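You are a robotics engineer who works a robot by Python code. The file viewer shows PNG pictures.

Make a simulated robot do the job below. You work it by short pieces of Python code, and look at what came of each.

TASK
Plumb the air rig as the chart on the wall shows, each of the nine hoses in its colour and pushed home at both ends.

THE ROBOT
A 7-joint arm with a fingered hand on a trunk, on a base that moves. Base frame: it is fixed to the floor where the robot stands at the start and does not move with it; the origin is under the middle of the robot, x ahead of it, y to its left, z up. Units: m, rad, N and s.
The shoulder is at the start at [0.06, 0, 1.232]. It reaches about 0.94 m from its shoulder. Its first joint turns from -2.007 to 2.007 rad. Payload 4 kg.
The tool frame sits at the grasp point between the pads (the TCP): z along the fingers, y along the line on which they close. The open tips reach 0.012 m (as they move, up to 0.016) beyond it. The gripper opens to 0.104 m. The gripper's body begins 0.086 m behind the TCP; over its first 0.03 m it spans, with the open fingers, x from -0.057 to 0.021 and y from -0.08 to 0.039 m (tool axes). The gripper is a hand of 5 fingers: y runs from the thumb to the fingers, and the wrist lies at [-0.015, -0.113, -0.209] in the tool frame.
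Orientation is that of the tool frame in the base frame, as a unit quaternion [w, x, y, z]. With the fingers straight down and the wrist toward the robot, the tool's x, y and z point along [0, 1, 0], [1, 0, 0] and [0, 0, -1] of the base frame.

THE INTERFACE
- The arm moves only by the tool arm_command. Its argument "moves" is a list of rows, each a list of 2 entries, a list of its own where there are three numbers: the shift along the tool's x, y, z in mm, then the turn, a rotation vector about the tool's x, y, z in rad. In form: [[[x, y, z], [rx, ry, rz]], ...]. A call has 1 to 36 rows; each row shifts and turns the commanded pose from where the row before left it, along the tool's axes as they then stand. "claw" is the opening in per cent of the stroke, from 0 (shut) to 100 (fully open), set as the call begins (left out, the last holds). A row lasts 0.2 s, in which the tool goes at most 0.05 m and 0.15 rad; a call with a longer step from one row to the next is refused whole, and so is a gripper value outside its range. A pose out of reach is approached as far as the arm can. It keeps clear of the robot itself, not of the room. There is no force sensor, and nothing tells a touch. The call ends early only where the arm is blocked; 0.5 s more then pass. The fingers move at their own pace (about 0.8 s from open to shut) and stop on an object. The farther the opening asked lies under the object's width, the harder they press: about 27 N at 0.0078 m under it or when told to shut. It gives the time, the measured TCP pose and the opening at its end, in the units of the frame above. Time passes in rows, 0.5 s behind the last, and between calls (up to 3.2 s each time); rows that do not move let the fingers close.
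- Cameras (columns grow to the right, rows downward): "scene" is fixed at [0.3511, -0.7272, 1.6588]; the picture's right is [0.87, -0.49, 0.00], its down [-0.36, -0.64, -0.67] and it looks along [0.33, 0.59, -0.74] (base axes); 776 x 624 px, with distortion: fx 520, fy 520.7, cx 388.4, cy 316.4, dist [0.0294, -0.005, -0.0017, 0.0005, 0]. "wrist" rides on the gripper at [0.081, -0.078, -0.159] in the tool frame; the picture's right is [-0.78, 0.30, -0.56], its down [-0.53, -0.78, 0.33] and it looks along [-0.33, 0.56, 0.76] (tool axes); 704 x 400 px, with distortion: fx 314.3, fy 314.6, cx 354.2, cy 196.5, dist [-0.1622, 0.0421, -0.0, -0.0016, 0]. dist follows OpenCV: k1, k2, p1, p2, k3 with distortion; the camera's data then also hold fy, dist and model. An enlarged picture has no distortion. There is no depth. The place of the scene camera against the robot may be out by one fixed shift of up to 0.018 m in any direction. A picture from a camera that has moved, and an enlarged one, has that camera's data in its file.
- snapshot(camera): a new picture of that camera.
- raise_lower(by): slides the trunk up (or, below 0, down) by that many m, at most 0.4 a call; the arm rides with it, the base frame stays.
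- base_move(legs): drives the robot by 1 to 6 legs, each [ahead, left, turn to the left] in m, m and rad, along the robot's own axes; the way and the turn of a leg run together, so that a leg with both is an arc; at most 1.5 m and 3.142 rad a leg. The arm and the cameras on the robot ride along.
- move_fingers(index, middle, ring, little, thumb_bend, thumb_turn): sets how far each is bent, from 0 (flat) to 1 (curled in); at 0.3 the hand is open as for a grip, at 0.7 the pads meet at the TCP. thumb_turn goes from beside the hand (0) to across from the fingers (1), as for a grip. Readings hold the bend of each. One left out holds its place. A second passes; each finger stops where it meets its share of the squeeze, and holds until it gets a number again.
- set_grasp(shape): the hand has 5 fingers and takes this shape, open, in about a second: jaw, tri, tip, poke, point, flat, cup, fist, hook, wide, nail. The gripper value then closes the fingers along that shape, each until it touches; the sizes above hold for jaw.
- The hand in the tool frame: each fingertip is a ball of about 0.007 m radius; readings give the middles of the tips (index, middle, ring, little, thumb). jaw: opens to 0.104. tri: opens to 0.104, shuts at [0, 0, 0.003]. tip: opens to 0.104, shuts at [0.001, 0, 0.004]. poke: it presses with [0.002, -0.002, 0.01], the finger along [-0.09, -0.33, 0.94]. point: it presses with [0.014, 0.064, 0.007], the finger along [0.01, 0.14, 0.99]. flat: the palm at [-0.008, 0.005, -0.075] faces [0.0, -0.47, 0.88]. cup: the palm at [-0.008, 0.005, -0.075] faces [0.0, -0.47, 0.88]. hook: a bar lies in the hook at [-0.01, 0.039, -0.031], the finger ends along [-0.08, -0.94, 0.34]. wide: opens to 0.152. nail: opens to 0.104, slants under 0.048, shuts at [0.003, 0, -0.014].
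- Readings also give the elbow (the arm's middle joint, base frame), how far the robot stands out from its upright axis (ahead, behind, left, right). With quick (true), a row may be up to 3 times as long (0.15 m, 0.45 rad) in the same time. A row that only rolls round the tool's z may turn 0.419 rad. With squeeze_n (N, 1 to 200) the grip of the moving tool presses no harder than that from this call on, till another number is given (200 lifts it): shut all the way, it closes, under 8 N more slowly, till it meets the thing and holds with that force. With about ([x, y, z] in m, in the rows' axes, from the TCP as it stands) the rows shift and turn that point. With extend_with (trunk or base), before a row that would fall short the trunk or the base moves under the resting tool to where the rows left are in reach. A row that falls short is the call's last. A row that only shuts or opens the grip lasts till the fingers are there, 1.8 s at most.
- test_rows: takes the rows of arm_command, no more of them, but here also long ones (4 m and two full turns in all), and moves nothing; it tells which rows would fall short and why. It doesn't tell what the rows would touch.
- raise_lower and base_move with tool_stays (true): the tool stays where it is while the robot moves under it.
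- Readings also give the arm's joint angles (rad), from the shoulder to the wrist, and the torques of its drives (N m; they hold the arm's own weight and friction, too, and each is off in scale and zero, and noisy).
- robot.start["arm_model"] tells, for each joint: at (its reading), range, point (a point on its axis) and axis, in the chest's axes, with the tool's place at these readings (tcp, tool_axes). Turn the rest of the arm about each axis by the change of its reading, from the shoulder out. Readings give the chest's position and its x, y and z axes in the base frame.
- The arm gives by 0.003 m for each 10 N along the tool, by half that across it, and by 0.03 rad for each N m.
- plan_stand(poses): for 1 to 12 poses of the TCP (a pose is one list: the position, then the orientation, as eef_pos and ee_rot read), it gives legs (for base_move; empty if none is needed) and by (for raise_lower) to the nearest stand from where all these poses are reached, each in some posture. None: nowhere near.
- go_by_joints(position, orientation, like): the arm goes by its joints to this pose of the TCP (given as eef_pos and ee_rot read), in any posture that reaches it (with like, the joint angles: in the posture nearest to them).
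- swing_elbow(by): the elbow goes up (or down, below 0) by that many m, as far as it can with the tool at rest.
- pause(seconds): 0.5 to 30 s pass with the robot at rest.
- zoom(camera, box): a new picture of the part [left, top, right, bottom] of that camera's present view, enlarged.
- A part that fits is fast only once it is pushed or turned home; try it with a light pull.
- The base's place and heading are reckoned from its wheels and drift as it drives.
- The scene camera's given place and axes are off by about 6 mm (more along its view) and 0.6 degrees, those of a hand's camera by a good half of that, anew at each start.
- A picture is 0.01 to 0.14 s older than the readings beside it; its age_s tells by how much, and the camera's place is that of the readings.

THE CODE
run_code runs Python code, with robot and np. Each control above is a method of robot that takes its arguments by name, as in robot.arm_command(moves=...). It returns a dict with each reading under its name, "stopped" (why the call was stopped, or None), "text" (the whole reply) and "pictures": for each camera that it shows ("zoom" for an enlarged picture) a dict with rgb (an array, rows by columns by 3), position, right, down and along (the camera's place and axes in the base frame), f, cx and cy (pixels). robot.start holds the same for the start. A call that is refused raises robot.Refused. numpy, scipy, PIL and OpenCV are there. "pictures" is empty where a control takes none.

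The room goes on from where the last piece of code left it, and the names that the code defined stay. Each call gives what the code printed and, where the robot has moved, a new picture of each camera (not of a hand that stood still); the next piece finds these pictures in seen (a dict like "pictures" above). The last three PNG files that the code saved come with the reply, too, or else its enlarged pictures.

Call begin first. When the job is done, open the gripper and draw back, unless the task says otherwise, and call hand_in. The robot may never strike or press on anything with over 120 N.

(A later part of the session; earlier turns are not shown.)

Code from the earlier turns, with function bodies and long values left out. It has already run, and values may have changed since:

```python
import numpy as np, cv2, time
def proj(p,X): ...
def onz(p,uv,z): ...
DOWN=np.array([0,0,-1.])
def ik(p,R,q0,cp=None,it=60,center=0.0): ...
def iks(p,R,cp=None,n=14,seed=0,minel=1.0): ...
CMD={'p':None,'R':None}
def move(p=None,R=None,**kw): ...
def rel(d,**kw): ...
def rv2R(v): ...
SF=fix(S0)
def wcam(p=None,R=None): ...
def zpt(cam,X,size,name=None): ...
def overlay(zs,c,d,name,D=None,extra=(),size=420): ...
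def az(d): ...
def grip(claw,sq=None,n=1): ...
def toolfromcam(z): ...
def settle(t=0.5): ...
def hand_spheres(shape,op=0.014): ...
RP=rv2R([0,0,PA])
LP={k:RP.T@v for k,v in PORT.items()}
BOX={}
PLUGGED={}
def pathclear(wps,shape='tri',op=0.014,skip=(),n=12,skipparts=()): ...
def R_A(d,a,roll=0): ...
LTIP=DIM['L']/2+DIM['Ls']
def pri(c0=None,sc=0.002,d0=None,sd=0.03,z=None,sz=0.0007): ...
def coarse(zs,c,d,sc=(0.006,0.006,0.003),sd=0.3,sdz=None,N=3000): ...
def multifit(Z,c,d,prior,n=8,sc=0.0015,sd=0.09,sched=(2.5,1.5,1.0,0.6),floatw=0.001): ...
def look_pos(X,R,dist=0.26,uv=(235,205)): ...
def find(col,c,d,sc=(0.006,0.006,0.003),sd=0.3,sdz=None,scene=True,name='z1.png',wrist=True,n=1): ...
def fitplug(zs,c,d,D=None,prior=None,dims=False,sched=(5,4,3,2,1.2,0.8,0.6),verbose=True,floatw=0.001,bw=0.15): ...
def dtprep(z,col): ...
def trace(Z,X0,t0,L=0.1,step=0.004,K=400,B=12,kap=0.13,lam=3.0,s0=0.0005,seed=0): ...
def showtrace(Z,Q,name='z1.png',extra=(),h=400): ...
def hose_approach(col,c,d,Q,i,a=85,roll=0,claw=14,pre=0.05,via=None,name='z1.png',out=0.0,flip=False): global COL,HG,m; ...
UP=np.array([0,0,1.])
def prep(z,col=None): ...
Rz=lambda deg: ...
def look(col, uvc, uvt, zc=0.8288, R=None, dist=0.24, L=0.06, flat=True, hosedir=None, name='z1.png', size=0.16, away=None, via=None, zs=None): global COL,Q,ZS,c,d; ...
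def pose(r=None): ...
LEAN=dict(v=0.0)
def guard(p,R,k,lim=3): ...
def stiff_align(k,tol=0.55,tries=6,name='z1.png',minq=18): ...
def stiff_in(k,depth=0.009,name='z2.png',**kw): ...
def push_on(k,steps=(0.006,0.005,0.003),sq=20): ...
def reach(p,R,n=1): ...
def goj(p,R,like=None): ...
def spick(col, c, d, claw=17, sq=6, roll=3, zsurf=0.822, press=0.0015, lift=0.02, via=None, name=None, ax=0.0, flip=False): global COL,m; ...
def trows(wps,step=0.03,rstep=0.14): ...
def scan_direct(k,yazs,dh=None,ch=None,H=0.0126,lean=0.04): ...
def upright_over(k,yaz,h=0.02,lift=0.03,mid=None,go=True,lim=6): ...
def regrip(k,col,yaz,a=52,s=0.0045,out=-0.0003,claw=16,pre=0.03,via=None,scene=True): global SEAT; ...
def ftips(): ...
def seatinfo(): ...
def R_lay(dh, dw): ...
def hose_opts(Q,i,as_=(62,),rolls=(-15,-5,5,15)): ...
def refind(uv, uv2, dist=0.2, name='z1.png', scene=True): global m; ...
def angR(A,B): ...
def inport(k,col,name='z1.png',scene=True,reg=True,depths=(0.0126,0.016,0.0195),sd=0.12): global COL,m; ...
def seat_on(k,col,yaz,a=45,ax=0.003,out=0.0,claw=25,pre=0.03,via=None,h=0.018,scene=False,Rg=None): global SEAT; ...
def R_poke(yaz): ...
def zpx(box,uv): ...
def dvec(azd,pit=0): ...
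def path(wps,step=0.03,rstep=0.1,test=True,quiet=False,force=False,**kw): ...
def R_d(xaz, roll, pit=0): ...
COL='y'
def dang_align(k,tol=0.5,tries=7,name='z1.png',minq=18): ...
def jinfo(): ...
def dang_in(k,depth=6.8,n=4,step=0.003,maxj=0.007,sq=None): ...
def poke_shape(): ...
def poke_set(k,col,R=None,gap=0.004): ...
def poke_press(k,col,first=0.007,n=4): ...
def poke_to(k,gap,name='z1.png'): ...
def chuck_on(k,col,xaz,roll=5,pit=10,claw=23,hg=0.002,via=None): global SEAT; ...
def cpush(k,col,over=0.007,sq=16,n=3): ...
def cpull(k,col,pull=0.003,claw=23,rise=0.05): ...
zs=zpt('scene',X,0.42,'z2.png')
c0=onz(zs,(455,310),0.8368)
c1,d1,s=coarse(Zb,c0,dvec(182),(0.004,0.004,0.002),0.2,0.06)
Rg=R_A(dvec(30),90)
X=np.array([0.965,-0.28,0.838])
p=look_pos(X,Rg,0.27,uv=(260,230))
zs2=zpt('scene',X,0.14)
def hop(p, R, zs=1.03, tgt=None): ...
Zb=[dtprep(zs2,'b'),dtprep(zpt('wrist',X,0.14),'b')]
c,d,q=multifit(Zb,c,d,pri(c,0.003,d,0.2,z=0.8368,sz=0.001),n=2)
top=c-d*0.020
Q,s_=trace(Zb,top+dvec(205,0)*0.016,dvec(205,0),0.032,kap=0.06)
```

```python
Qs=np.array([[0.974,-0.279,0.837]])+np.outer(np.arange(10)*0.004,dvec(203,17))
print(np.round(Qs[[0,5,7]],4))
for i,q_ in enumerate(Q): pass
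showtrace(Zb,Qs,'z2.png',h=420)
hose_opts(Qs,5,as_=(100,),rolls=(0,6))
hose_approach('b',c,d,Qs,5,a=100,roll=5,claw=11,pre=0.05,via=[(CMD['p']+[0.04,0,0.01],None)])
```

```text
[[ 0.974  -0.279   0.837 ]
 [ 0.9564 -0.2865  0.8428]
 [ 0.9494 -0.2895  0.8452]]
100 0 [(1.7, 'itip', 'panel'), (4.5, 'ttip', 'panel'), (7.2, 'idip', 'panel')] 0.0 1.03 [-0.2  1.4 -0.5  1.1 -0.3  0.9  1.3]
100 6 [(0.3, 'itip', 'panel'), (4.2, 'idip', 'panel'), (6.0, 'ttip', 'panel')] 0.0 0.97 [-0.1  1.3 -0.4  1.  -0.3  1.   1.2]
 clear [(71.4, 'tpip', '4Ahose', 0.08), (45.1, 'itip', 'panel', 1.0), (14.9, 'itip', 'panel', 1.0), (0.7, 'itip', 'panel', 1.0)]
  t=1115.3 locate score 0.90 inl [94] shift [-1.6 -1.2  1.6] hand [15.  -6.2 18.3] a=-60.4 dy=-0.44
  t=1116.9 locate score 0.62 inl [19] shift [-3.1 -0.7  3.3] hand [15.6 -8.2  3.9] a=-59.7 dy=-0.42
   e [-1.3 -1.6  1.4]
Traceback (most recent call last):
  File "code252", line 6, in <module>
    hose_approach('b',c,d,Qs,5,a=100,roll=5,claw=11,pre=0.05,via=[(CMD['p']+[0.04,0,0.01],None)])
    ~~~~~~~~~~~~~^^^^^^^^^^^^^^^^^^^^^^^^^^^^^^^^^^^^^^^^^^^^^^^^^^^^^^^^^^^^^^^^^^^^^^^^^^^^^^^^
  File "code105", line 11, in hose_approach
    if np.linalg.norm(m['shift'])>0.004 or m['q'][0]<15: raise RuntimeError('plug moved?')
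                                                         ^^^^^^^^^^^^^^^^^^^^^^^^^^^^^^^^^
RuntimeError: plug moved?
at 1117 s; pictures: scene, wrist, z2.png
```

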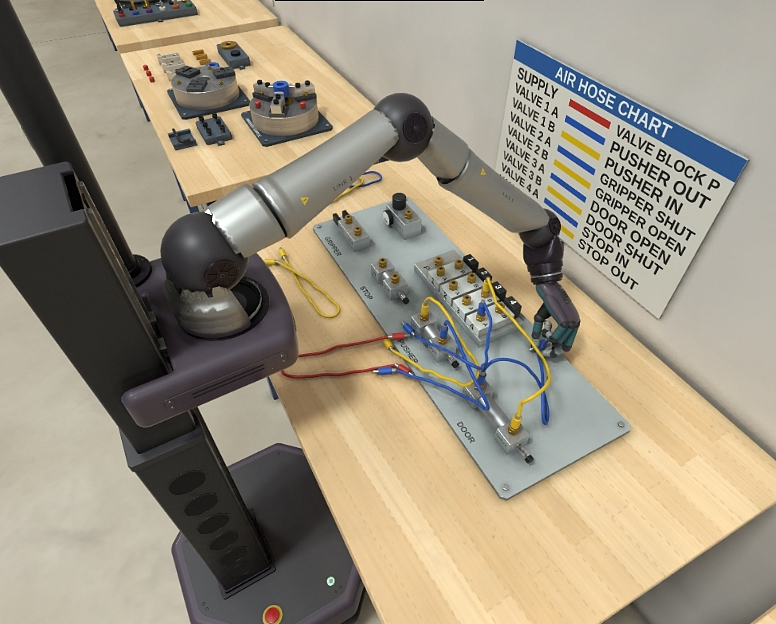

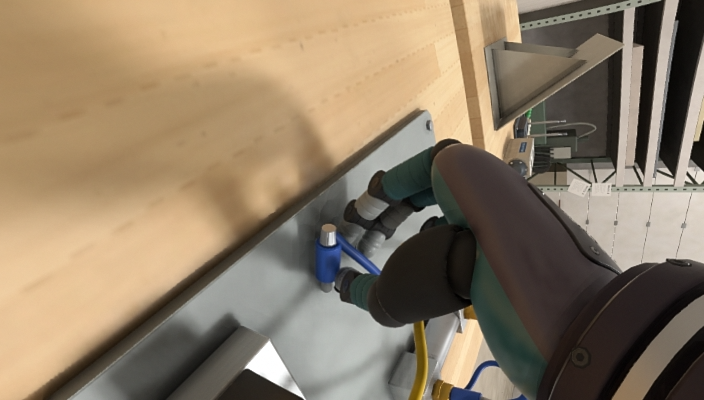

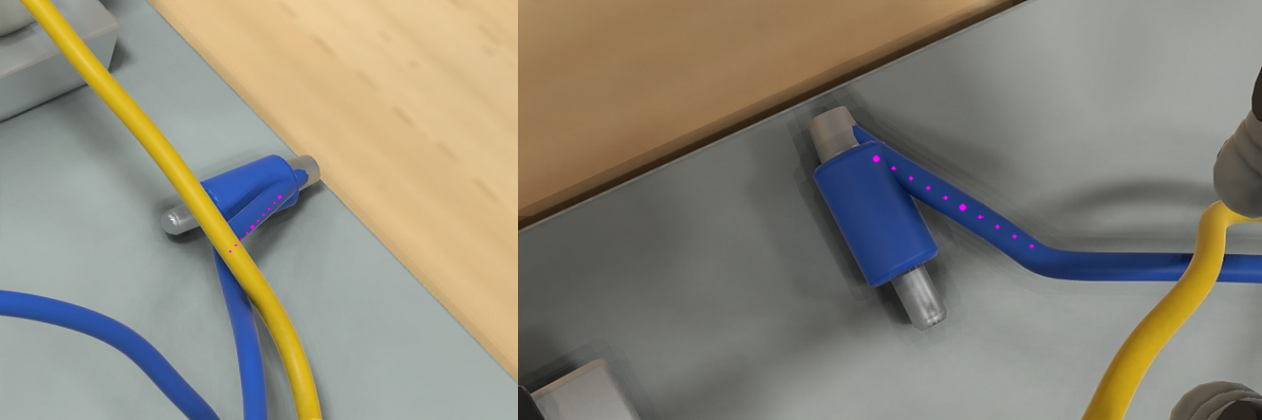

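```python
zpt('wrist',pose()[0],0.1,'z1.png')
grip(0,sq=8);print(ftips());zpt('wrist',pose()[0],0.1,'z2.png')
path([(CMD['p']+[0.005,0,0.025],None,0.006),(CMD['p']+[0.035,-0.005,0.06],None,0.01)],test=False);settle();print(ftips())
zpt('wrist',pose()[0]+[0.02,0,-0.02],0.15,'z3.png');
```

```text
[[8.8, 7.0, 3.9], [-9.1, 7.7, 4.8], [-4.0, -7.7, 4.1]]
at [ 0.9909 -0.2907  0.9074] err mm [-0.7  0.7  0.3] rad [-0.003  0.005 -0.005] open 0.0
[[9.3, 4.7, 4.3], [-8.4, 7.1, 5.2], [-3.1, -8.7, 2.3]]
at 1121 s; pictures: scene, wrist, z1.png, z2.png, z3.png
```

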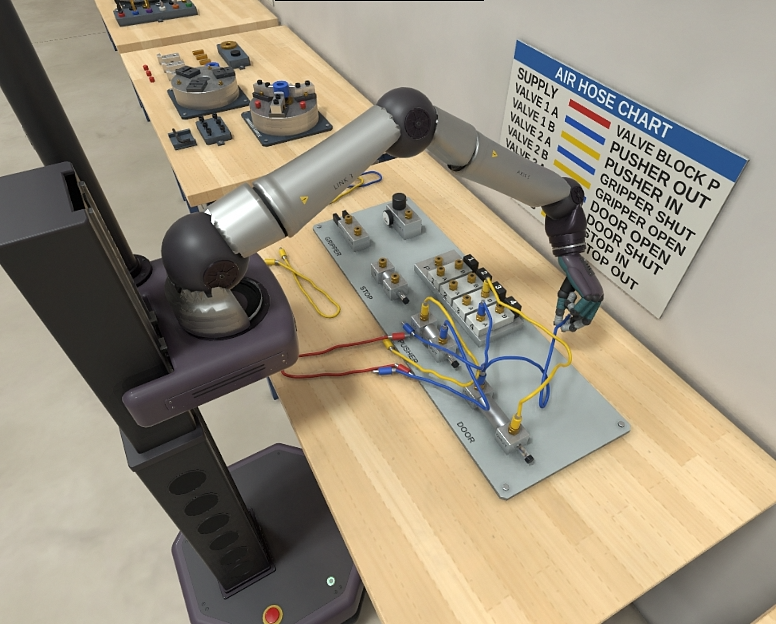

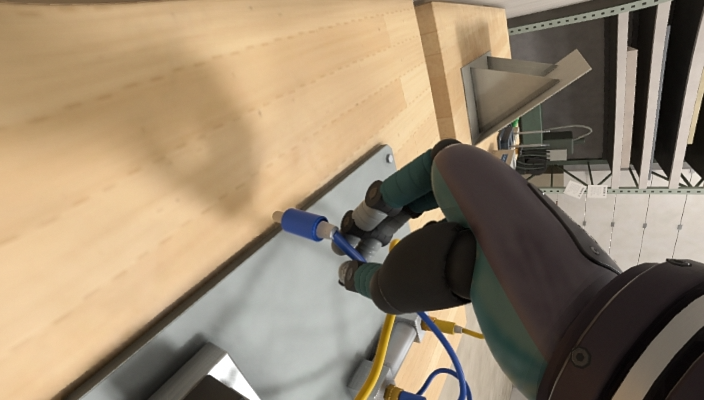

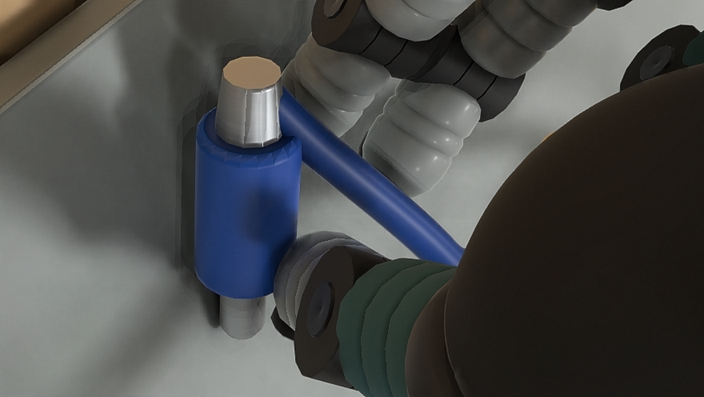

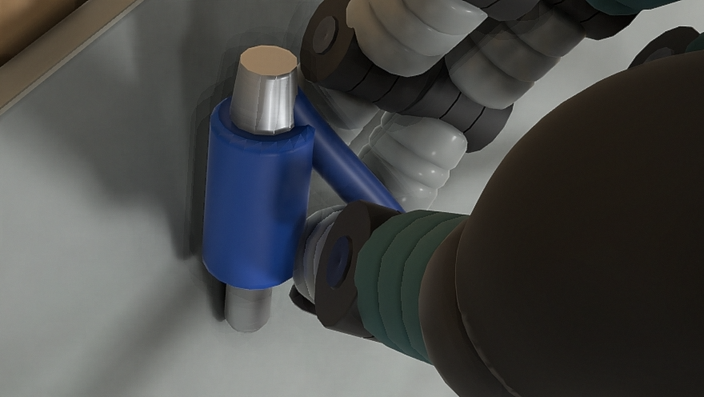

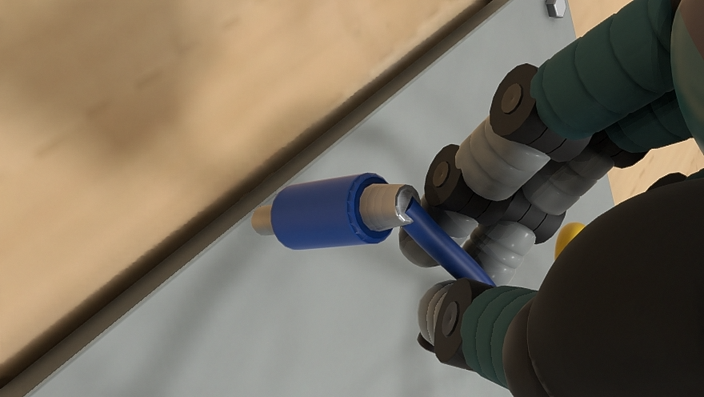

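```python
pm,Rm=pose();m=find('b',pm+Rm@np.array([0.032,0.003,-0.006])+DOWN*0.021,DOWN,sc=0.005,sd=0.05,scene=False,name='z1.png')
JH=m['ch']-m['dh']*0.020;print(JH)
th=JH-np.array([0,0,0.004]);th/=np.linalg.norm(th);print('first segment world',np.round(Rm@th,2),az(Rm@th))
```

```text
t=1121.2 score 0.97 inl [69] c [ 1.0171 -0.2837  0.8849] az -60 pitch -84 | hand [34.4  4.   6.2] a=28.2 dy=0.19
[ 0.0251  0.0003 -0.0111]
first segment world [0.94 0.35 0.06] 20.33601438799807
at 1122 s; pictures: z1.png
```

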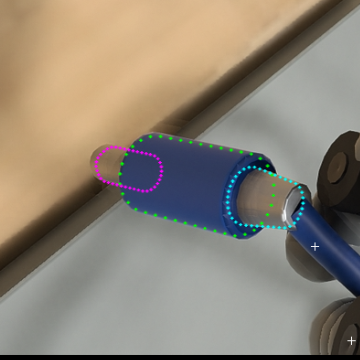

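```python
def lay_dangling(JH,R,Jf,fdir,zsurf=0.822,L=0.045,via=None,thmax=74):
    fdir=np.array(fdir,float);fdir[2]=0;fdir/=np.linalg.norm(fdir)
    tip=np.array([Jf[0],Jf[1],zsurf])+fdir*L*np.sin(np.radians(thmax));b=np.clip(CMD['p']-pose()[0],-0.005,0.005)
    def P(th,dz=0): return tip-fdir*L*np.sin(np.radians(th))+UP*(L*np.cos(np.radians(th))+dz)-R@JH+b
    wps=(via or [])+[(P(0,0.012),R,0.015),(None,None),(None,None),(P(0,0.001),R,0.005)]+[(P(th,-0.002),R,0.005) for th in (10,25,45,60,thmax)]
    print(' clear',pathclear(wps,op=0.003)[-2:])
    path(wps,rstep=0.08,quiet=True);settle()
R=Rz(20)@rv2R(Rm[:,1]*0)@CMD['R']
print(np.round(R,2))
lay_dangling(JH,R,(1.026,-0.275),dvec(38),thmax=70)
zpt('wrist',pose()[0]+[0.02,0.02,-0.01],0.15,'z1.png');print(pose()[0])
```

```text
[[ 0.64  0.66 -0.39]
 [ 0.62 -0.75 -0.25]
 [-0.45 -0.08 -0.89]]
 clear [(5.5, 'ttip', 'panel', 1.0), (-1.4, 'ttip', 'panel', 1.0)]
[ 1.0062 -0.2944  0.8378]
at 1128 s; pictures: scene, wrist, z1.png
```

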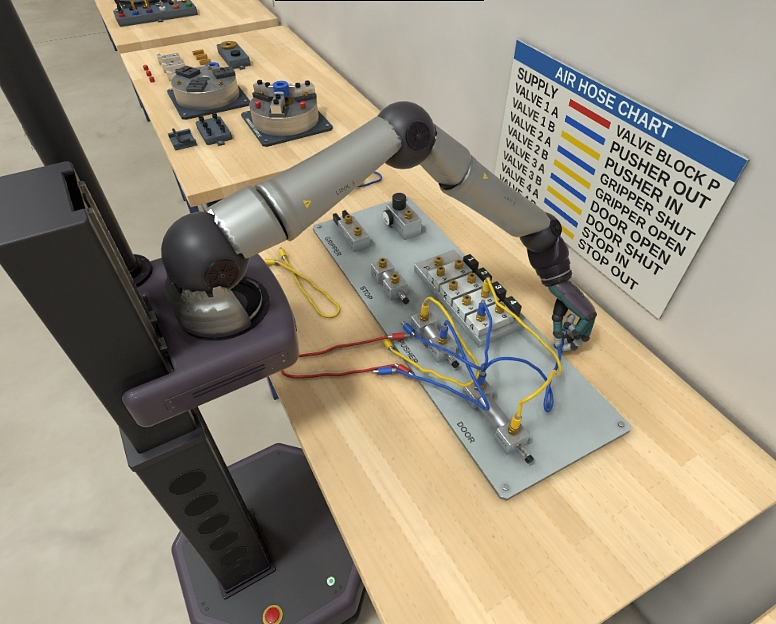

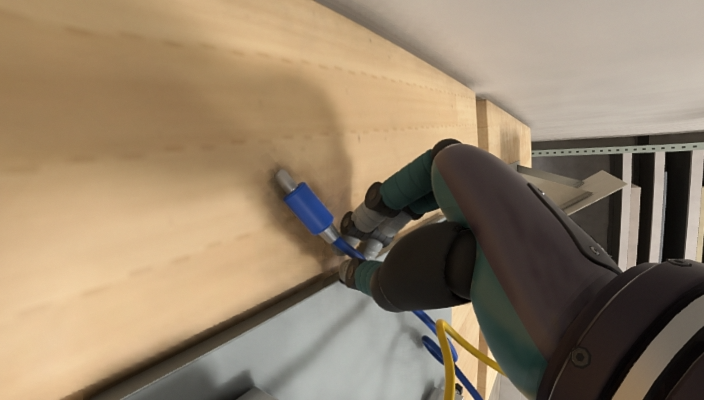

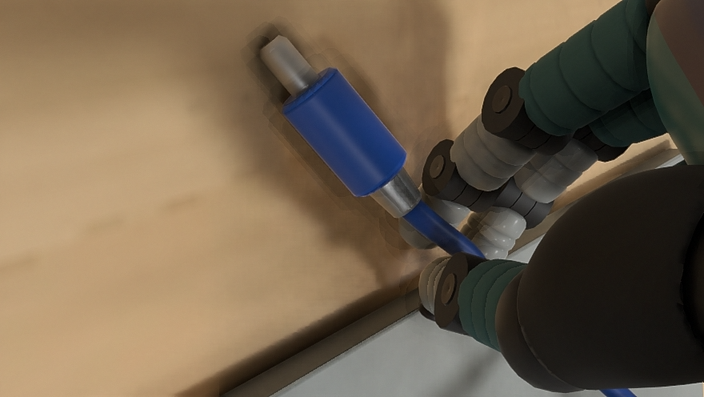

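```python
grip(22)
rel(-CMD['R'][:,2]*0.022,step=0.006,test=False,quiet=True);settle()
zpt('wrist',pose()[0]+[0.02,0.02,-0.02],0.15,'z1.png');print(ftips())
```

```text
[[9.1, 18.6, 3.1], [-8.7, 18.0, 4.1], [0.5, -19.6, 3.7]]
at 1132 s; pictures: scene, wrist, z1.png
```

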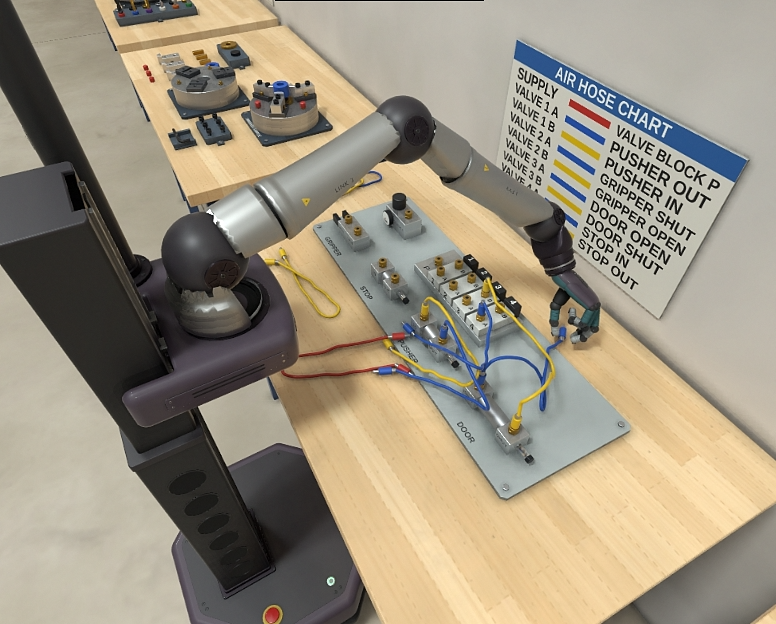

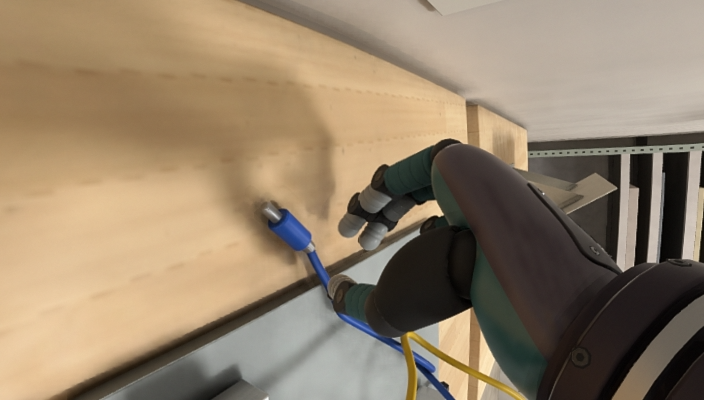

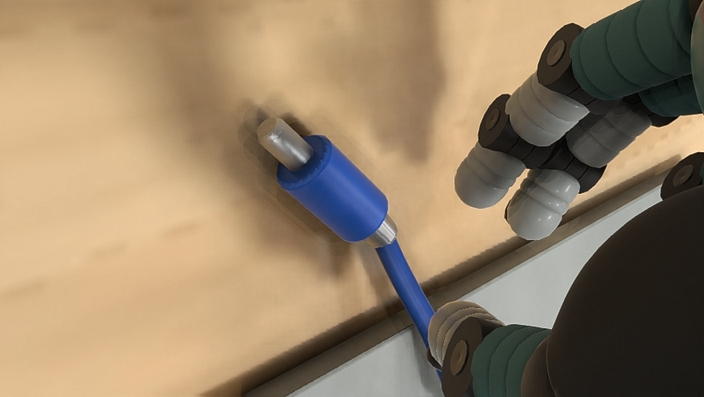

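```python
def relook(col,c0,d0,R,hosedir=None,away=None,L=0.06,zc=None,flat=False,**kw):
    zc=c0[2] if zc is None else zc
    look(col,proj(SF,np.array(c0)),proj(SF,np.array(c0)+np.array(d0)*0.025),zc=zc,R=R,flat=flat,hosedir=hosedir,away=away,L=L,**kw)
c0=onz(SF,(562,331),0.829);print(c0)
Rg=R_A(dvec(25),90)
relook('b',c0,dvec(40),Rg,hosedir=-dvec(20,-5),away=[(CMD['p']+[-0.02,0.03,0.09],None)],dist=0.26)
print(d,np.round(Q[:10],4))
```

```text
[ 1.0374 -0.2638  0.829 ]
 clear [(51.0, 'ttip', 'sol', 1.0)]
c [ 1.0355 -0.2674  0.8283] az 41 pitch -4 inl [47, 111] hose az 15 z [ 6.7  8.2 10.  12.  14.2 16.3 18.9 22.1] score [0.9 0.9 0.9 0.9 1.  1.  1.  1. ]
[ 0.7507  0.6565 -0.0732] [[ 1.0154 -0.2826  0.8287]
 [ 1.0117 -0.2835  0.8294]
 [ 1.0079 -0.2845  0.8302]
 [ 1.0042 -0.2855  0.8311]
 [ 1.0005 -0.2866  0.832 ]
 [ 0.9967 -0.2877  0.833 ]
 [ 0.993  -0.2886  0.834 ]
 [ 0.9891 -0.2892  0.8351]
 [ 0.9853 -0.2897  0.8362]
 [ 0.9814 -0.29    0.8372]]
at 1135 s; pictures: scene, wrist, z1.png
```

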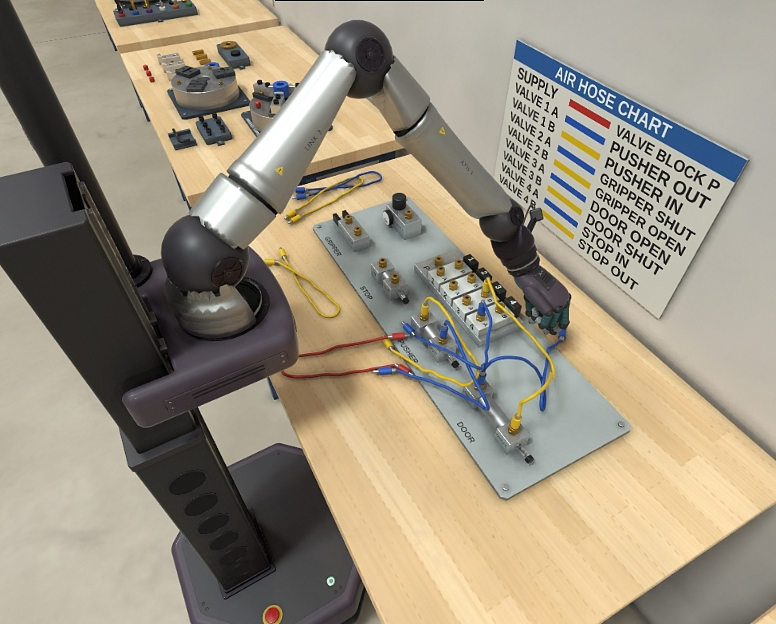

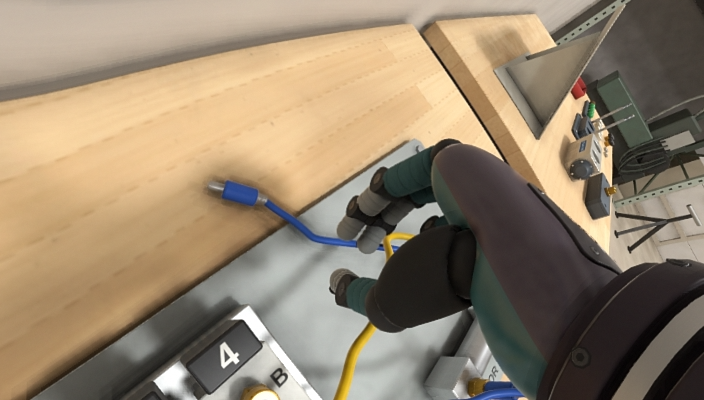

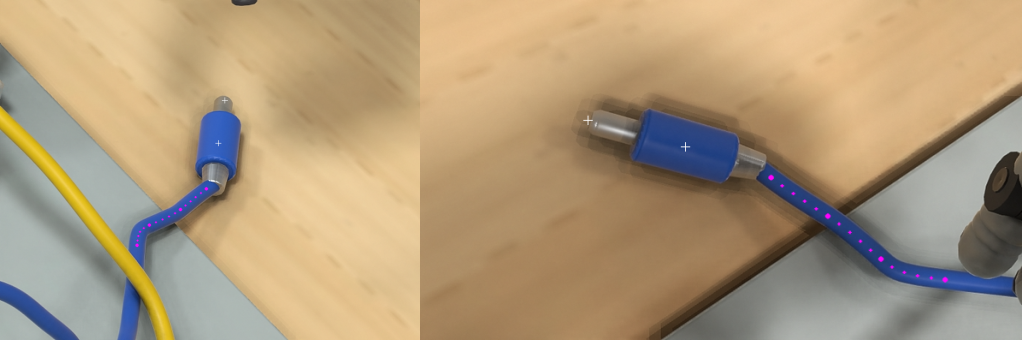

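```python
def Qat(Q,s,dz=0.0):
    # resample so that index 3 is s behind the ferrule's top
    S=0.002+0.004*np.arange(len(Q));ss=s+0.004*(np.arange(7)-3)
    out=np.array([np.interp(ss,S,Q[:,j]) for j in range(3)]).T;out[:,2]+=dz
    return out
Q2=Qat(Q,0.015,0.0008)
hose_opts(Q2,3,as_=(84,90),rolls=(3,8))
hose_approach('b',c,d,Q2,3,a=87,roll=6,claw=11,pre=0.04,via=[(CMD['p']+[0.03,0,0.0],None)])
```

```text
84 3 [(-1.8, 'ttip', 'panel'), (-0.9, 'mtip', 'panel'), (0.9, 'itip', 'table')] 0.0 1.04 [-0.1  1.3 -0.5  1.1 -0.2  0.7  1.4]
84 8 [(-1.6, 'mtip', 'panel'), (-0.8, 'ttip', 'panel'), (-0.3, 'itip', 'table')] 0.0 1.0 [-0.   1.3 -0.4  1.  -0.2  0.8  1.4]
90 3 [(-1.8, 'ttip', 'panel'), (-0.4, 'mtip', 'panel'), (0.1, 'itip', 'table')] 0.0 0.92 [-0.1  1.4 -0.5  1.  -0.2  0.9  1.4]
90 8 [(-1.2, 'mtip', 'panel'), (-1.1, 'itip', 'table'), (-0.8, 'ttip', 'panel')] 0.0 0.87 [-0.   1.4 -0.4  0.9 -0.2  0.9  1.3]
 clear [(51.1, 'ttip', 'sol', 0.75), (36.2, 'mtip', 'panel', 1.0), (12.5, 'mtip', 'panel', 1.0), (-1.6, 'mtip', 'panel', 1.0)]
  t=1137.4 locate score 1.00 inl [117] shift [-0.3 -0.6 -0.4] hand [36.4 -8.3 17.4] a=97.8 dy=-0.48
  t=1139.0 locate score 0.96 inl [116] shift [-3.   2.1 -0.1] hand [ 33.9 -12.    2.6] a=97.6 dy=-0.48
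   e [-1.9 -3.1  0.6]
  t=1140.4 locate score 0.97 inl [117] shift [-2.9  0.8  0.2] hand [33.2 -9.3  4.4] a=97.3 dy=-0.48
   e [-2.6 -0.6  2.3]
at [ 1.0043 -0.2843  0.8388] err mm [ 5.1 -1.1  4.4] rad [-0.001 -0.01   0.007] open 0.0118
at 1142 s; pictures: scene, wrist, z1.png
```

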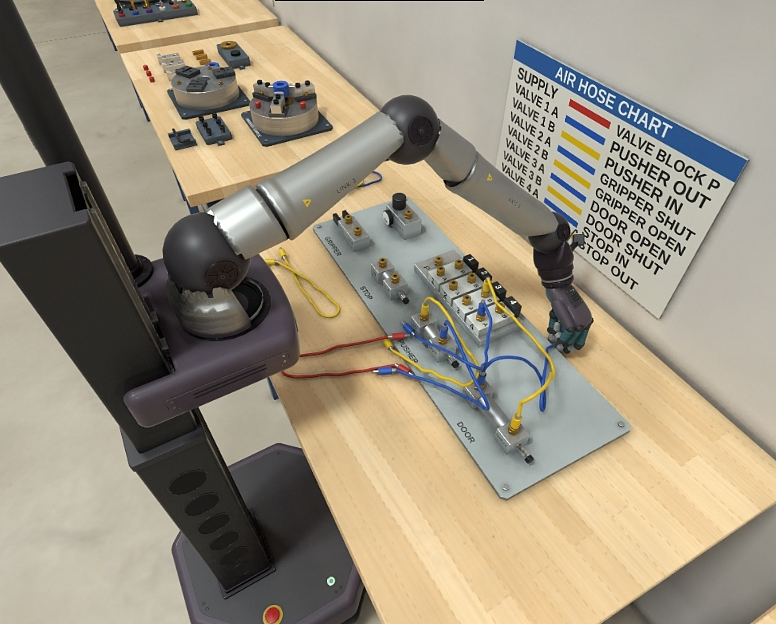

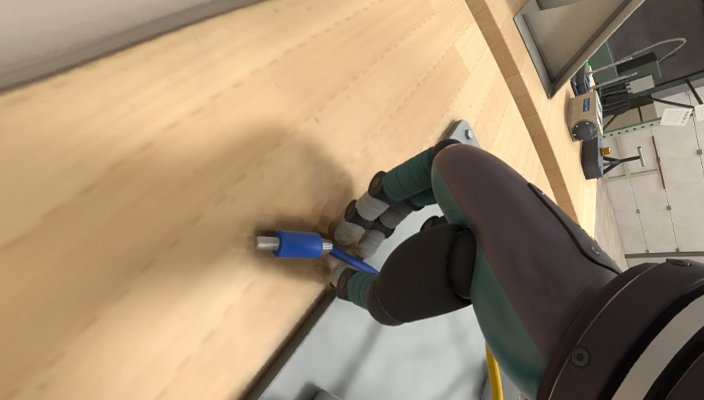

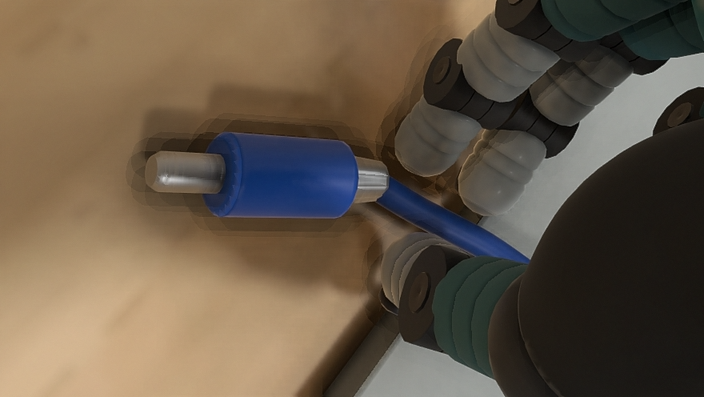

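```python
pm,Rm=pose();move(pm+[0.0005,0,0.0],None,test=False,quiet=True)
grip(0,sq=3);print(ftips())
mv=dvec(12)*0.012
path([(CMD['p']+mv*0.3+UP*0.002,None,0.003),(CMD['p']+mv+UP*0.001,None,0.003)],test=False);grip(14)
rel(-CMD['R'][:,2]*0.022+[-0.008,0,0],step=0.006,test=False,quiet=True);settle()
m=find('b',c+mv,d,sc=(0.003,0.003,0.001),sd=0.3,sdz=0.1,scene=False)
```

```text
[[7.9, -2.9, 2.6], [-7.6, 3.8, 5.2], [0.3, -7.6, 4.2]]
at [ 1.0158 -0.2824  0.839 ] err mm [-1.  -0.4 -1. ] rad [0.001 0.    0.001] open 0.0
  t=1148.9 score -0.00 inl [0] c [ 1.0473 -0.2649  0.8283] az 41 pitch -4 | hand [45.4 -5.8 26.6] a=92.7 dy=-0.44
at 1149 s; pictures: scene, wrist, z1.png
```

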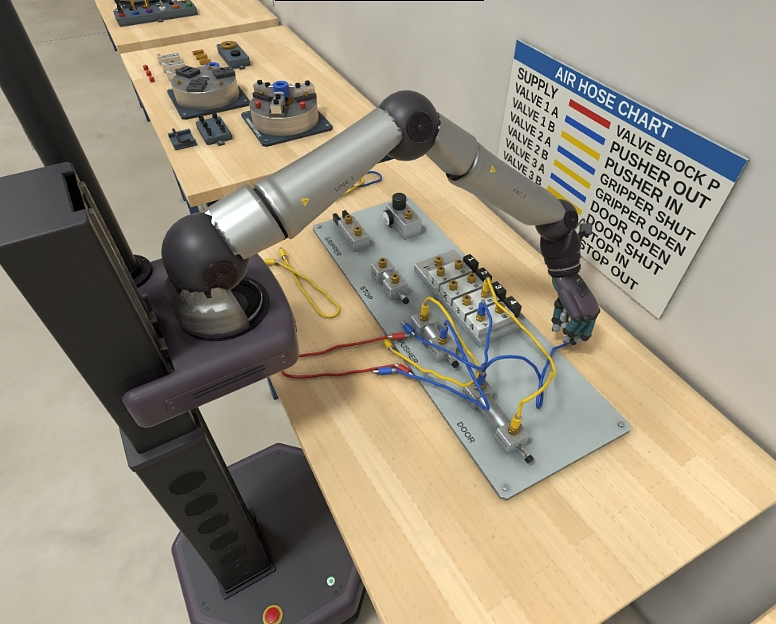

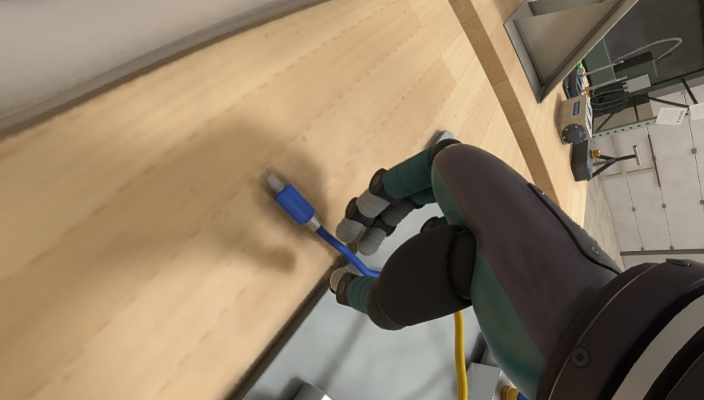

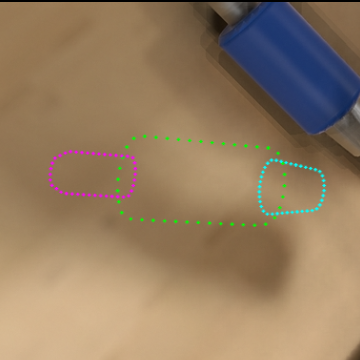

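```python
w=wcam();c0=onz(w,(294,204),0.8288);d0=onz(w,(270,176),0.8288)-c0;d0/=np.linalg.norm(d0);print(c0,az(d0))
Rg=R_A(dvec(20),90)
relook('b',c0,d0,Rg,hosedir=-dvec(az(d0),-5),away=[(CMD['p']+[-0.03,0.05,0.10],None)],dist=0.26,flat=True)
print(d,np.round(Q[:11],4))
```

```text
[ 1.0511 -0.2938  0.8288] 1.675888498919021
 clear [(54.1, 'ttip', 'sol', 0.58)]
c [ 1.0509 -0.2941  0.8288] az 3 pitch -5 inl [108, 101] hose az 7 z [ 9.  10.2 11.7 13.2 15.1 16.8 18.4 20. ] score [0.9 0.9 0.9 0.9 0.9 1.  1.  1. ]
[ 0.9952  0.044  -0.0872] [[ 1.0263 -0.2951  0.831 ]
 [ 1.0224 -0.2955  0.8316]
 [ 1.0185 -0.2959  0.8322]
 [ 1.0146 -0.2964  0.8329]
 [ 1.0107 -0.2969  0.8337]
 [ 1.0068 -0.2974  0.8344]
 [ 1.0028 -0.2978  0.8352]
 [ 0.9989 -0.2978  0.8361]
 [ 0.9951 -0.2977  0.8371]
 [ 0.9912 -0.2976  0.838 ]
 [ 0.9872 -0.2974  0.8388]]
at 1152 s; pictures: scene, wrist, z1.png
```

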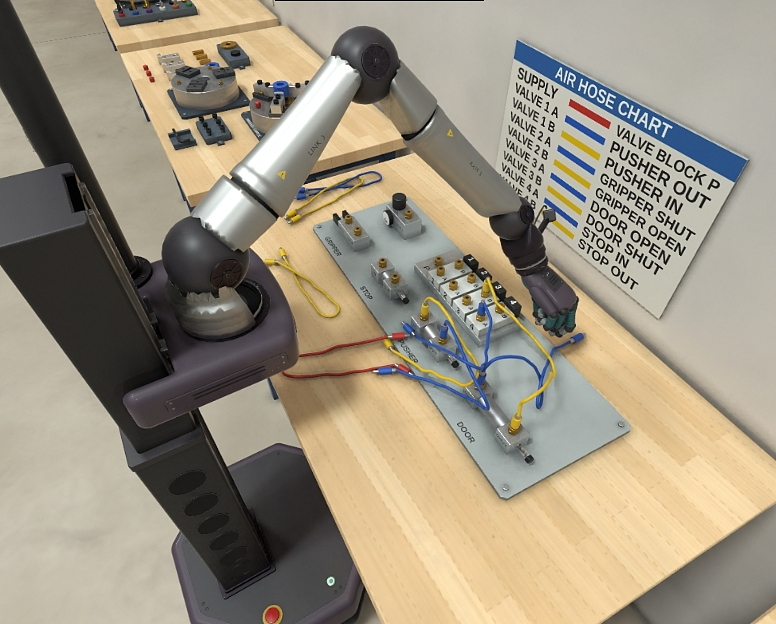

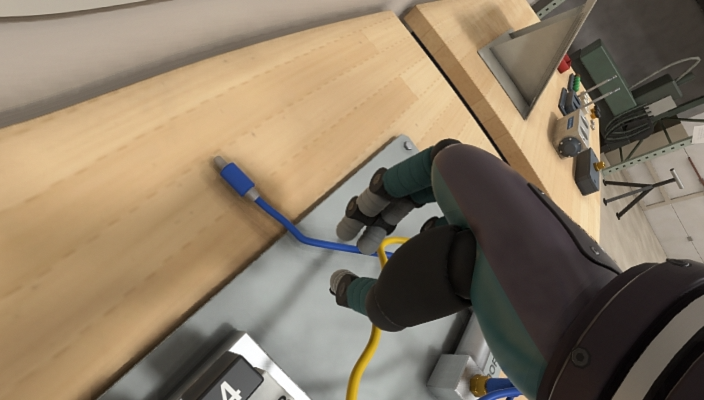

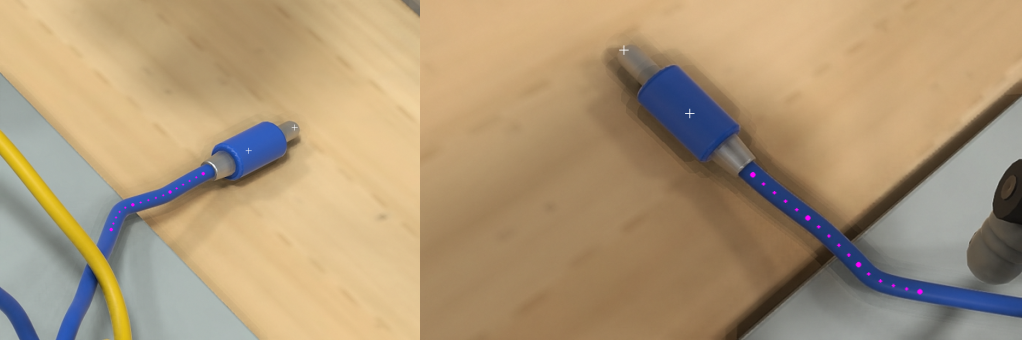

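```python
Q2=Qat(Q,0.019,0.0003)
hose_opts(Q2,3,as_=(66,72),rolls=(-3,2))
hose_approach('b',c,d,Q2,3,a=70,roll=0,claw=12,pre=0.04,via=[(CMD['p']+[0.04,0,0.0],None)])
```

```text
66 -3 [(3.3, 'ttip', 'table'), (3.5, 'mtip', 'table'), (3.9, 'mtip', 'panel')] 0.0 1.28 [-0.3  1.4 -0.7  1.3 -0.   0.3  1.7]
66 2 [(2.3, 'mtip', 'table'), (3.4, 'mtip', 'panel'), (4.6, 'ttip', 'table')] 0.0 1.28 [-0.2  1.3 -0.6  1.3 -0.   0.4  1.7]
72 -3 [(3.3, 'ttip', 'table'), (3.9, 'mtip', 'panel'), (4.4, 'mtip', 'table')] 0.0 1.2 [-0.3  1.4 -0.7  1.2 -0.1  0.5  1.7]
72 2 [(3.2, 'mtip', 'table'), (3.3, 'mtip', 'panel'), (4.6, 'ttip', 'table')] 0.0 1.19 [-0.2  1.3 -0.6  1.2 -0.1  0.5  1.6]
 clear [(59.5, 'ttip', 'vbase', 0.25), (35.1, 'mtip', 'panel', 1.0), (12.7, 'mtip', 'panel', 1.0), (3.3, 'mtip', 'panel', 1.0)]
  t=1154.2 locate score 1.00 inl [101] shift [ 0.4  0.3 -0.4] hand [40.9  1.4 30.6] a=75.9 dy=0.07
  t=1155.8 locate score 1.00 inl [121] shift [-0.1 -0.4 -0.1] hand [39.3  1.8 16.7] a=74.3 dy=0.08
   e [-0.5 -0.5  1.5]
  t=1156.9 locate score 1.00 inl [114] shift [ 0.4  0.2 -0.6] hand [39.4  2.7 14.9] a=74.2 dy=0.08
   e [-0.3  0.4 -0.3]
at 1157 s; pictures: scene, wrist, z1.png
```

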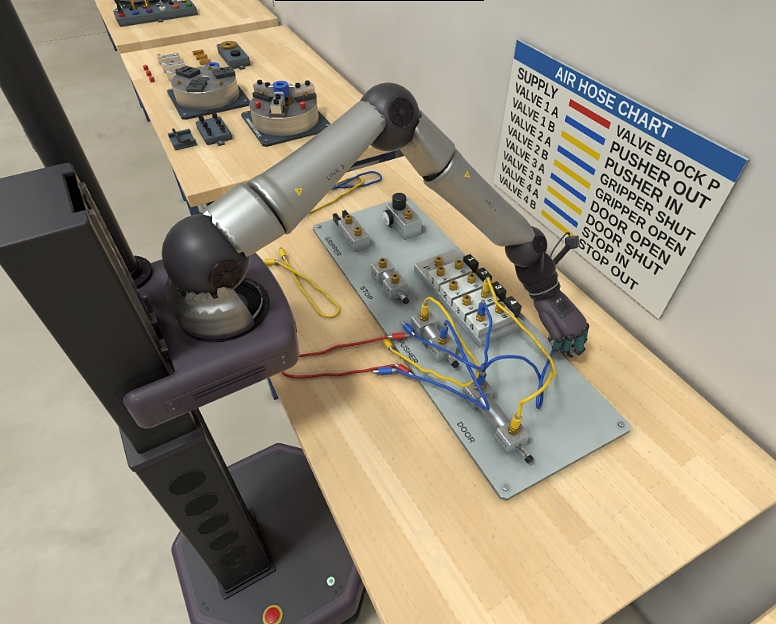

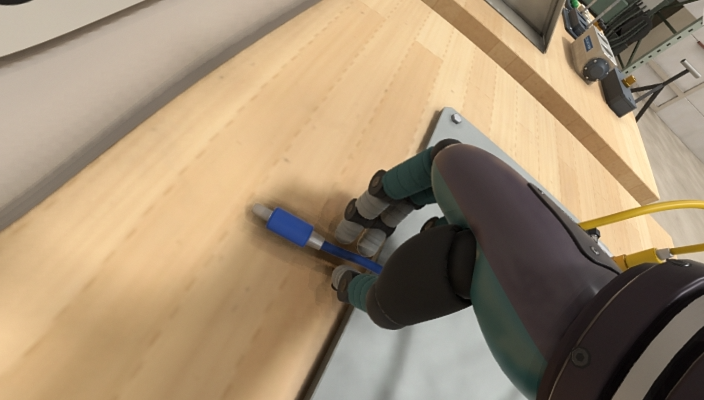

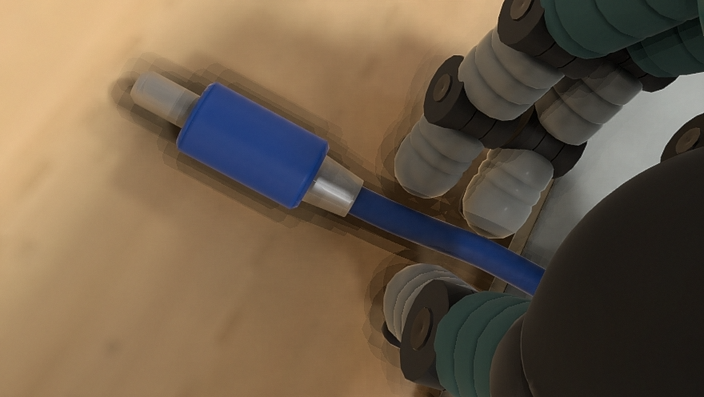

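```python
grip(0,sq=10);print(ftips());zpt('wrist',pose()[0]+pose()[1]@np.array([0.02,0.01,0.01]),0.13,'z1.png')
path([(CMD['p']+[-0.003,0,0.02],None,0.005),(CMD['p']+[-0.012,0.0,0.055],None,0.01)],test=False);settle();print(ftips())
zpt('wrist',pose()[0]+pose()[1]@np.array([0.02,0.01,0.02]),0.13,'z2.png');zpt('scene',pose()[0],0.16,'z3.png');
```

```text
[[8.8, 2.8, 4.4], [-8.3, 4.8, 5.1], [-0.1, -12.5, 3.9]]
at [ 0.998  -0.296   0.8914] err mm [ 0.1 -1.1 -0.6] rad [-0.001  0.004 -0.003] open 0.0
[[7.0, -4.2, 1.9], [-10.2, 4.3, 5.2], [-0.9, -10.2, 3.2]]
at 1162 s; pictures: scene, wrist, z1.png, z2.png, z3.png
```

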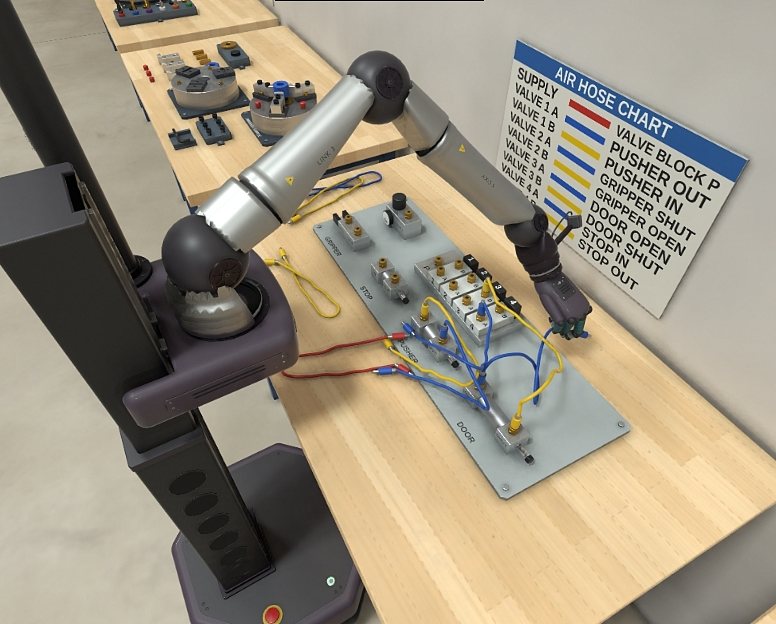

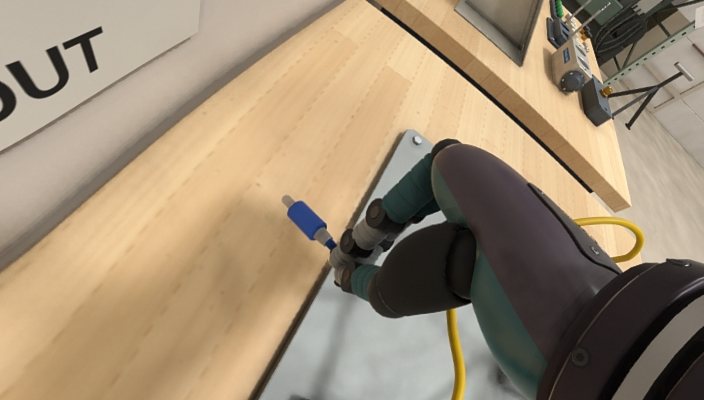

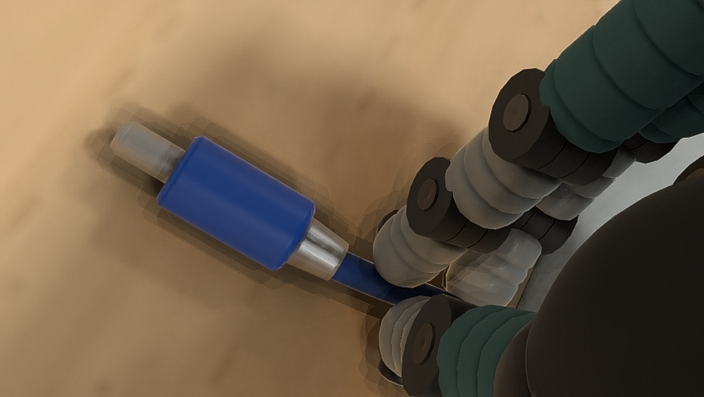

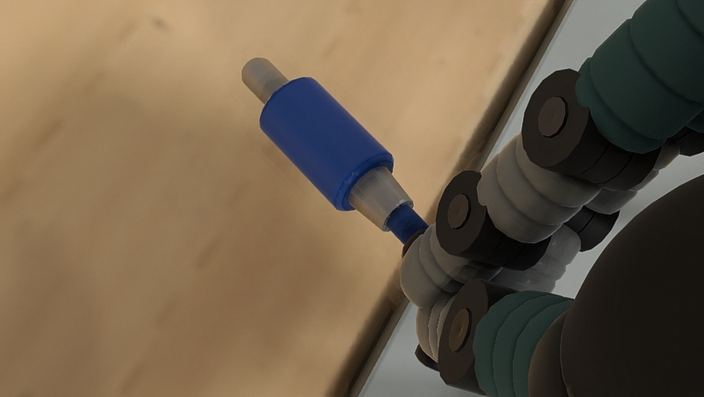

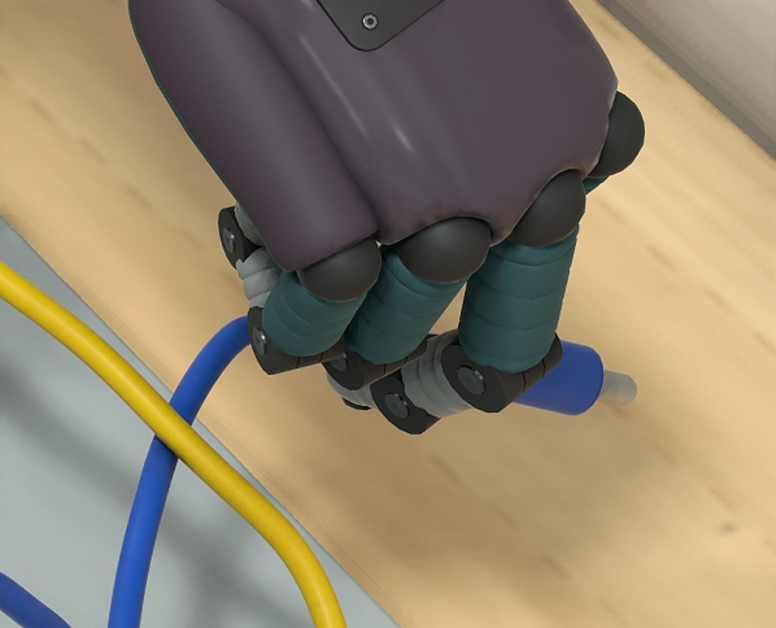

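```python
refind((303,217),(287,199))
LEAN['v']=0
scan_direct('3A',range(-75,60,15),H=0.018,lean=0)
print(np.round(CMD['R'],2))
```

```text
  inl 87 [31.6 14.  17.5]
    a=48 dy=0.51 top [17.4  2.7  4.7] [[7.0, -4.2, 1.9], [-10.2, 4.3, 5.2], [-0.9, -10.2, 3.2]]
-75 [(4.7, 'mdip', '4Ahose'), (12.6, 'mpip', '4Ahose')] (11, 'mtip', 0.49)
-60 [(8.3, 'mdip', '4Ahose'), (14.9, 'ipip', '3Bhose')] (14, 'mtip', 0.61)
-45 [(2.4, 'ipip', '3Bhose'), (8.4, 'imid', '3Bhose')] (16, 'itip', 0.76)
-30 [(-9.4, 'ipip', '3Bhose'), (-0.0, 'imid', '3Bhose')] (18, 'itip', 0.92)
-15 [(-3.6, 'ipip', '3Bhose'), (-1.1, 'imid', '3Bhose')] (20, 'itip', 1.1)
0 [(2.9, 'mpip', '3Bhose'), (3.6, 'mdip', '3Bhose')] (21, 'ttip', 1.0)
15 [(0.8, 'mdip', '3Bhose'), (12.7, 'mpip', '3Bhose')] (23, 'ttip', 0.87)
30 [(4.8, 'mdip', '3Bhose'), (16.2, 'mtip', '3Bhose')] (24, 'itip', 0.74)
45 [(12.6, 'mdip', '3Bhose'), (14.5, 'mtip', '3Bhose')] (25, 'itip', 0.64)
[[ 0.98  0.11  0.16]
 [ 0.11 -0.99  0.02]
 [ 0.16  0.   -0.99]]
at 1164 s; pictures: z1.png
```

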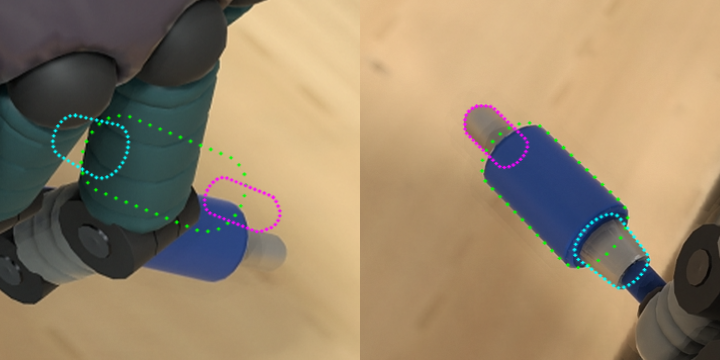

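```python
KINK={'4A','3B'}
def clearance(p,R,shape='tri',op=0.02,skip=(),n=3,skipparts=()):
    out=[]
    for hn,(c_,r_) in hand_spheres(shape,op).items():
        if hn in skipparts: continue
        X=RP.T@(np.array(p)+R@np.array(c_))
        for bn,(lo,hi) in BOX.items():
            if bn in skip: continue
            out.append((np.linalg.norm(np.maximum(0,np.maximum(lo-X,X-hi)))-r_,hn,bn))
        for k,P in LP.items():
            if k in skip: continue
            dr=np.linalg.norm(X[:2]-P[:2])
            out.append((np.hypot(max(dr-0.0095,0),max(X[2]-P[2],0))-r_,hn,k))
            if k in PLUGGED:
                out.append((np.hypot(max(dr-0.007,0),max(X[2]-P[2]-0.025,0))-r_,hn,k+'plug'))
                out.append((np.hypot(max(dr-0.004,0),max(X[2]-P[2]-0.035,0))-r_,hn,k+'top'))
                if k not in KINK: out.append((np.hypot(max(dr-0.004,0),max(X[2]-P[2]-0.055,0))-r_,hn,k+'hose'))
    out.sort();return [(round(float(o[0])*1000,1),o[1],o[2]) for o in out[:n]]
def refit2(name='z1.png',offs=(0,0.005,0.01,0.015,-0.005)):
    global m
    zw=prep(zpt('wrist',m['c'],0.12),COL);zs=prep(zpt('scene',m['c'],0.14),COL);Z=[zs,zw];v=m['c']-zw['position'];v/=np.linalg.norm(v);best=None
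    for o in offs:
        for dd in (0,0.2,-0.2):
            d0=m['d']+v*dd;d0/=np.linalg.norm(d0)
            c1,d1,q=fitplug(Z,m['c']+v*o,d0,sched=(2.2,1.3,0.8,0.6),bw=0.2,verbose=False,prior=pri(m['c'],0.012,m['d'],0.4))
            if best is None or sum(q)+min(q)>best[0]: best=(sum(q)+min(q),c1,d1,q,zw['position'].copy())
    _,c1,d1,q,zw['position']=best;pt,Rt=toolfromcam(zw);m=dict(c=c1,d=d1,ch=Rt.T@(c1-pt),dh=Rt.T@d1,pt=pt,Rt=Rt,q=q);print('  inl',q,np.round(m['ch']*1000,1),np.round(m['dh'],2));seatinfo()
    overlay(Z,c1,d1,name,size=360)
refit2()
scan_direct('3A',range(-75,60,15),H=0.018,lean=0)
```

```text
inl [47, 104] [28.4 18.4 26.3] [0.72 0.48 0.49]
    a=56 dy=0.48 top [12.3  7.6 15.4] [[7.0, -4.2, 1.9], [-10.2, 4.3, 5.2], [-0.9, -10.2, 3.2]]
-75 [(16.3, 'imid', '3Btop'), (18.2, 'ipip', '3Btop')] (25, 'itip', 0.32)
-60 [(7.3, 'imid', '3Btop'), (8.0, 'ipip', '3Btop')] (26, 'itip', 0.48)
-45 [(2.8, 'imid', '3Btop'), (3.3, 'ipip', '3Btop')] (27, 'itip', 0.66)
-30 [(4.9, 'imid', '3Btop'), (6.3, 'ipip', '3Btop')] (28, 'itip', 0.85)
-15 [(12.8, 'imid', '3Btop'), (14.1, 'idip', '3Btop')] (28, 'itip', 1.06)
0 [(19.0, 'mdip', '3Btop'), (19.9, 'idip', '3Btop')] (28, 'itip', 0.97)
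15 [(22.8, 'mdip', '3Btop'), (26.6, 'idip', '3Btop')] (28, 'itip', 0.81)
30 [(28.4, 'mdip', '3Btop'), (33.4, 'mdip', '3Bplug')] (28, 'itip', 0.66)
45 [(34.9, 'mdip', '3Btop'), (36.0, 'mtip', '3Btop')] (27, 'itip', 0.53)
at 1164 s; pictures: z1.png
```

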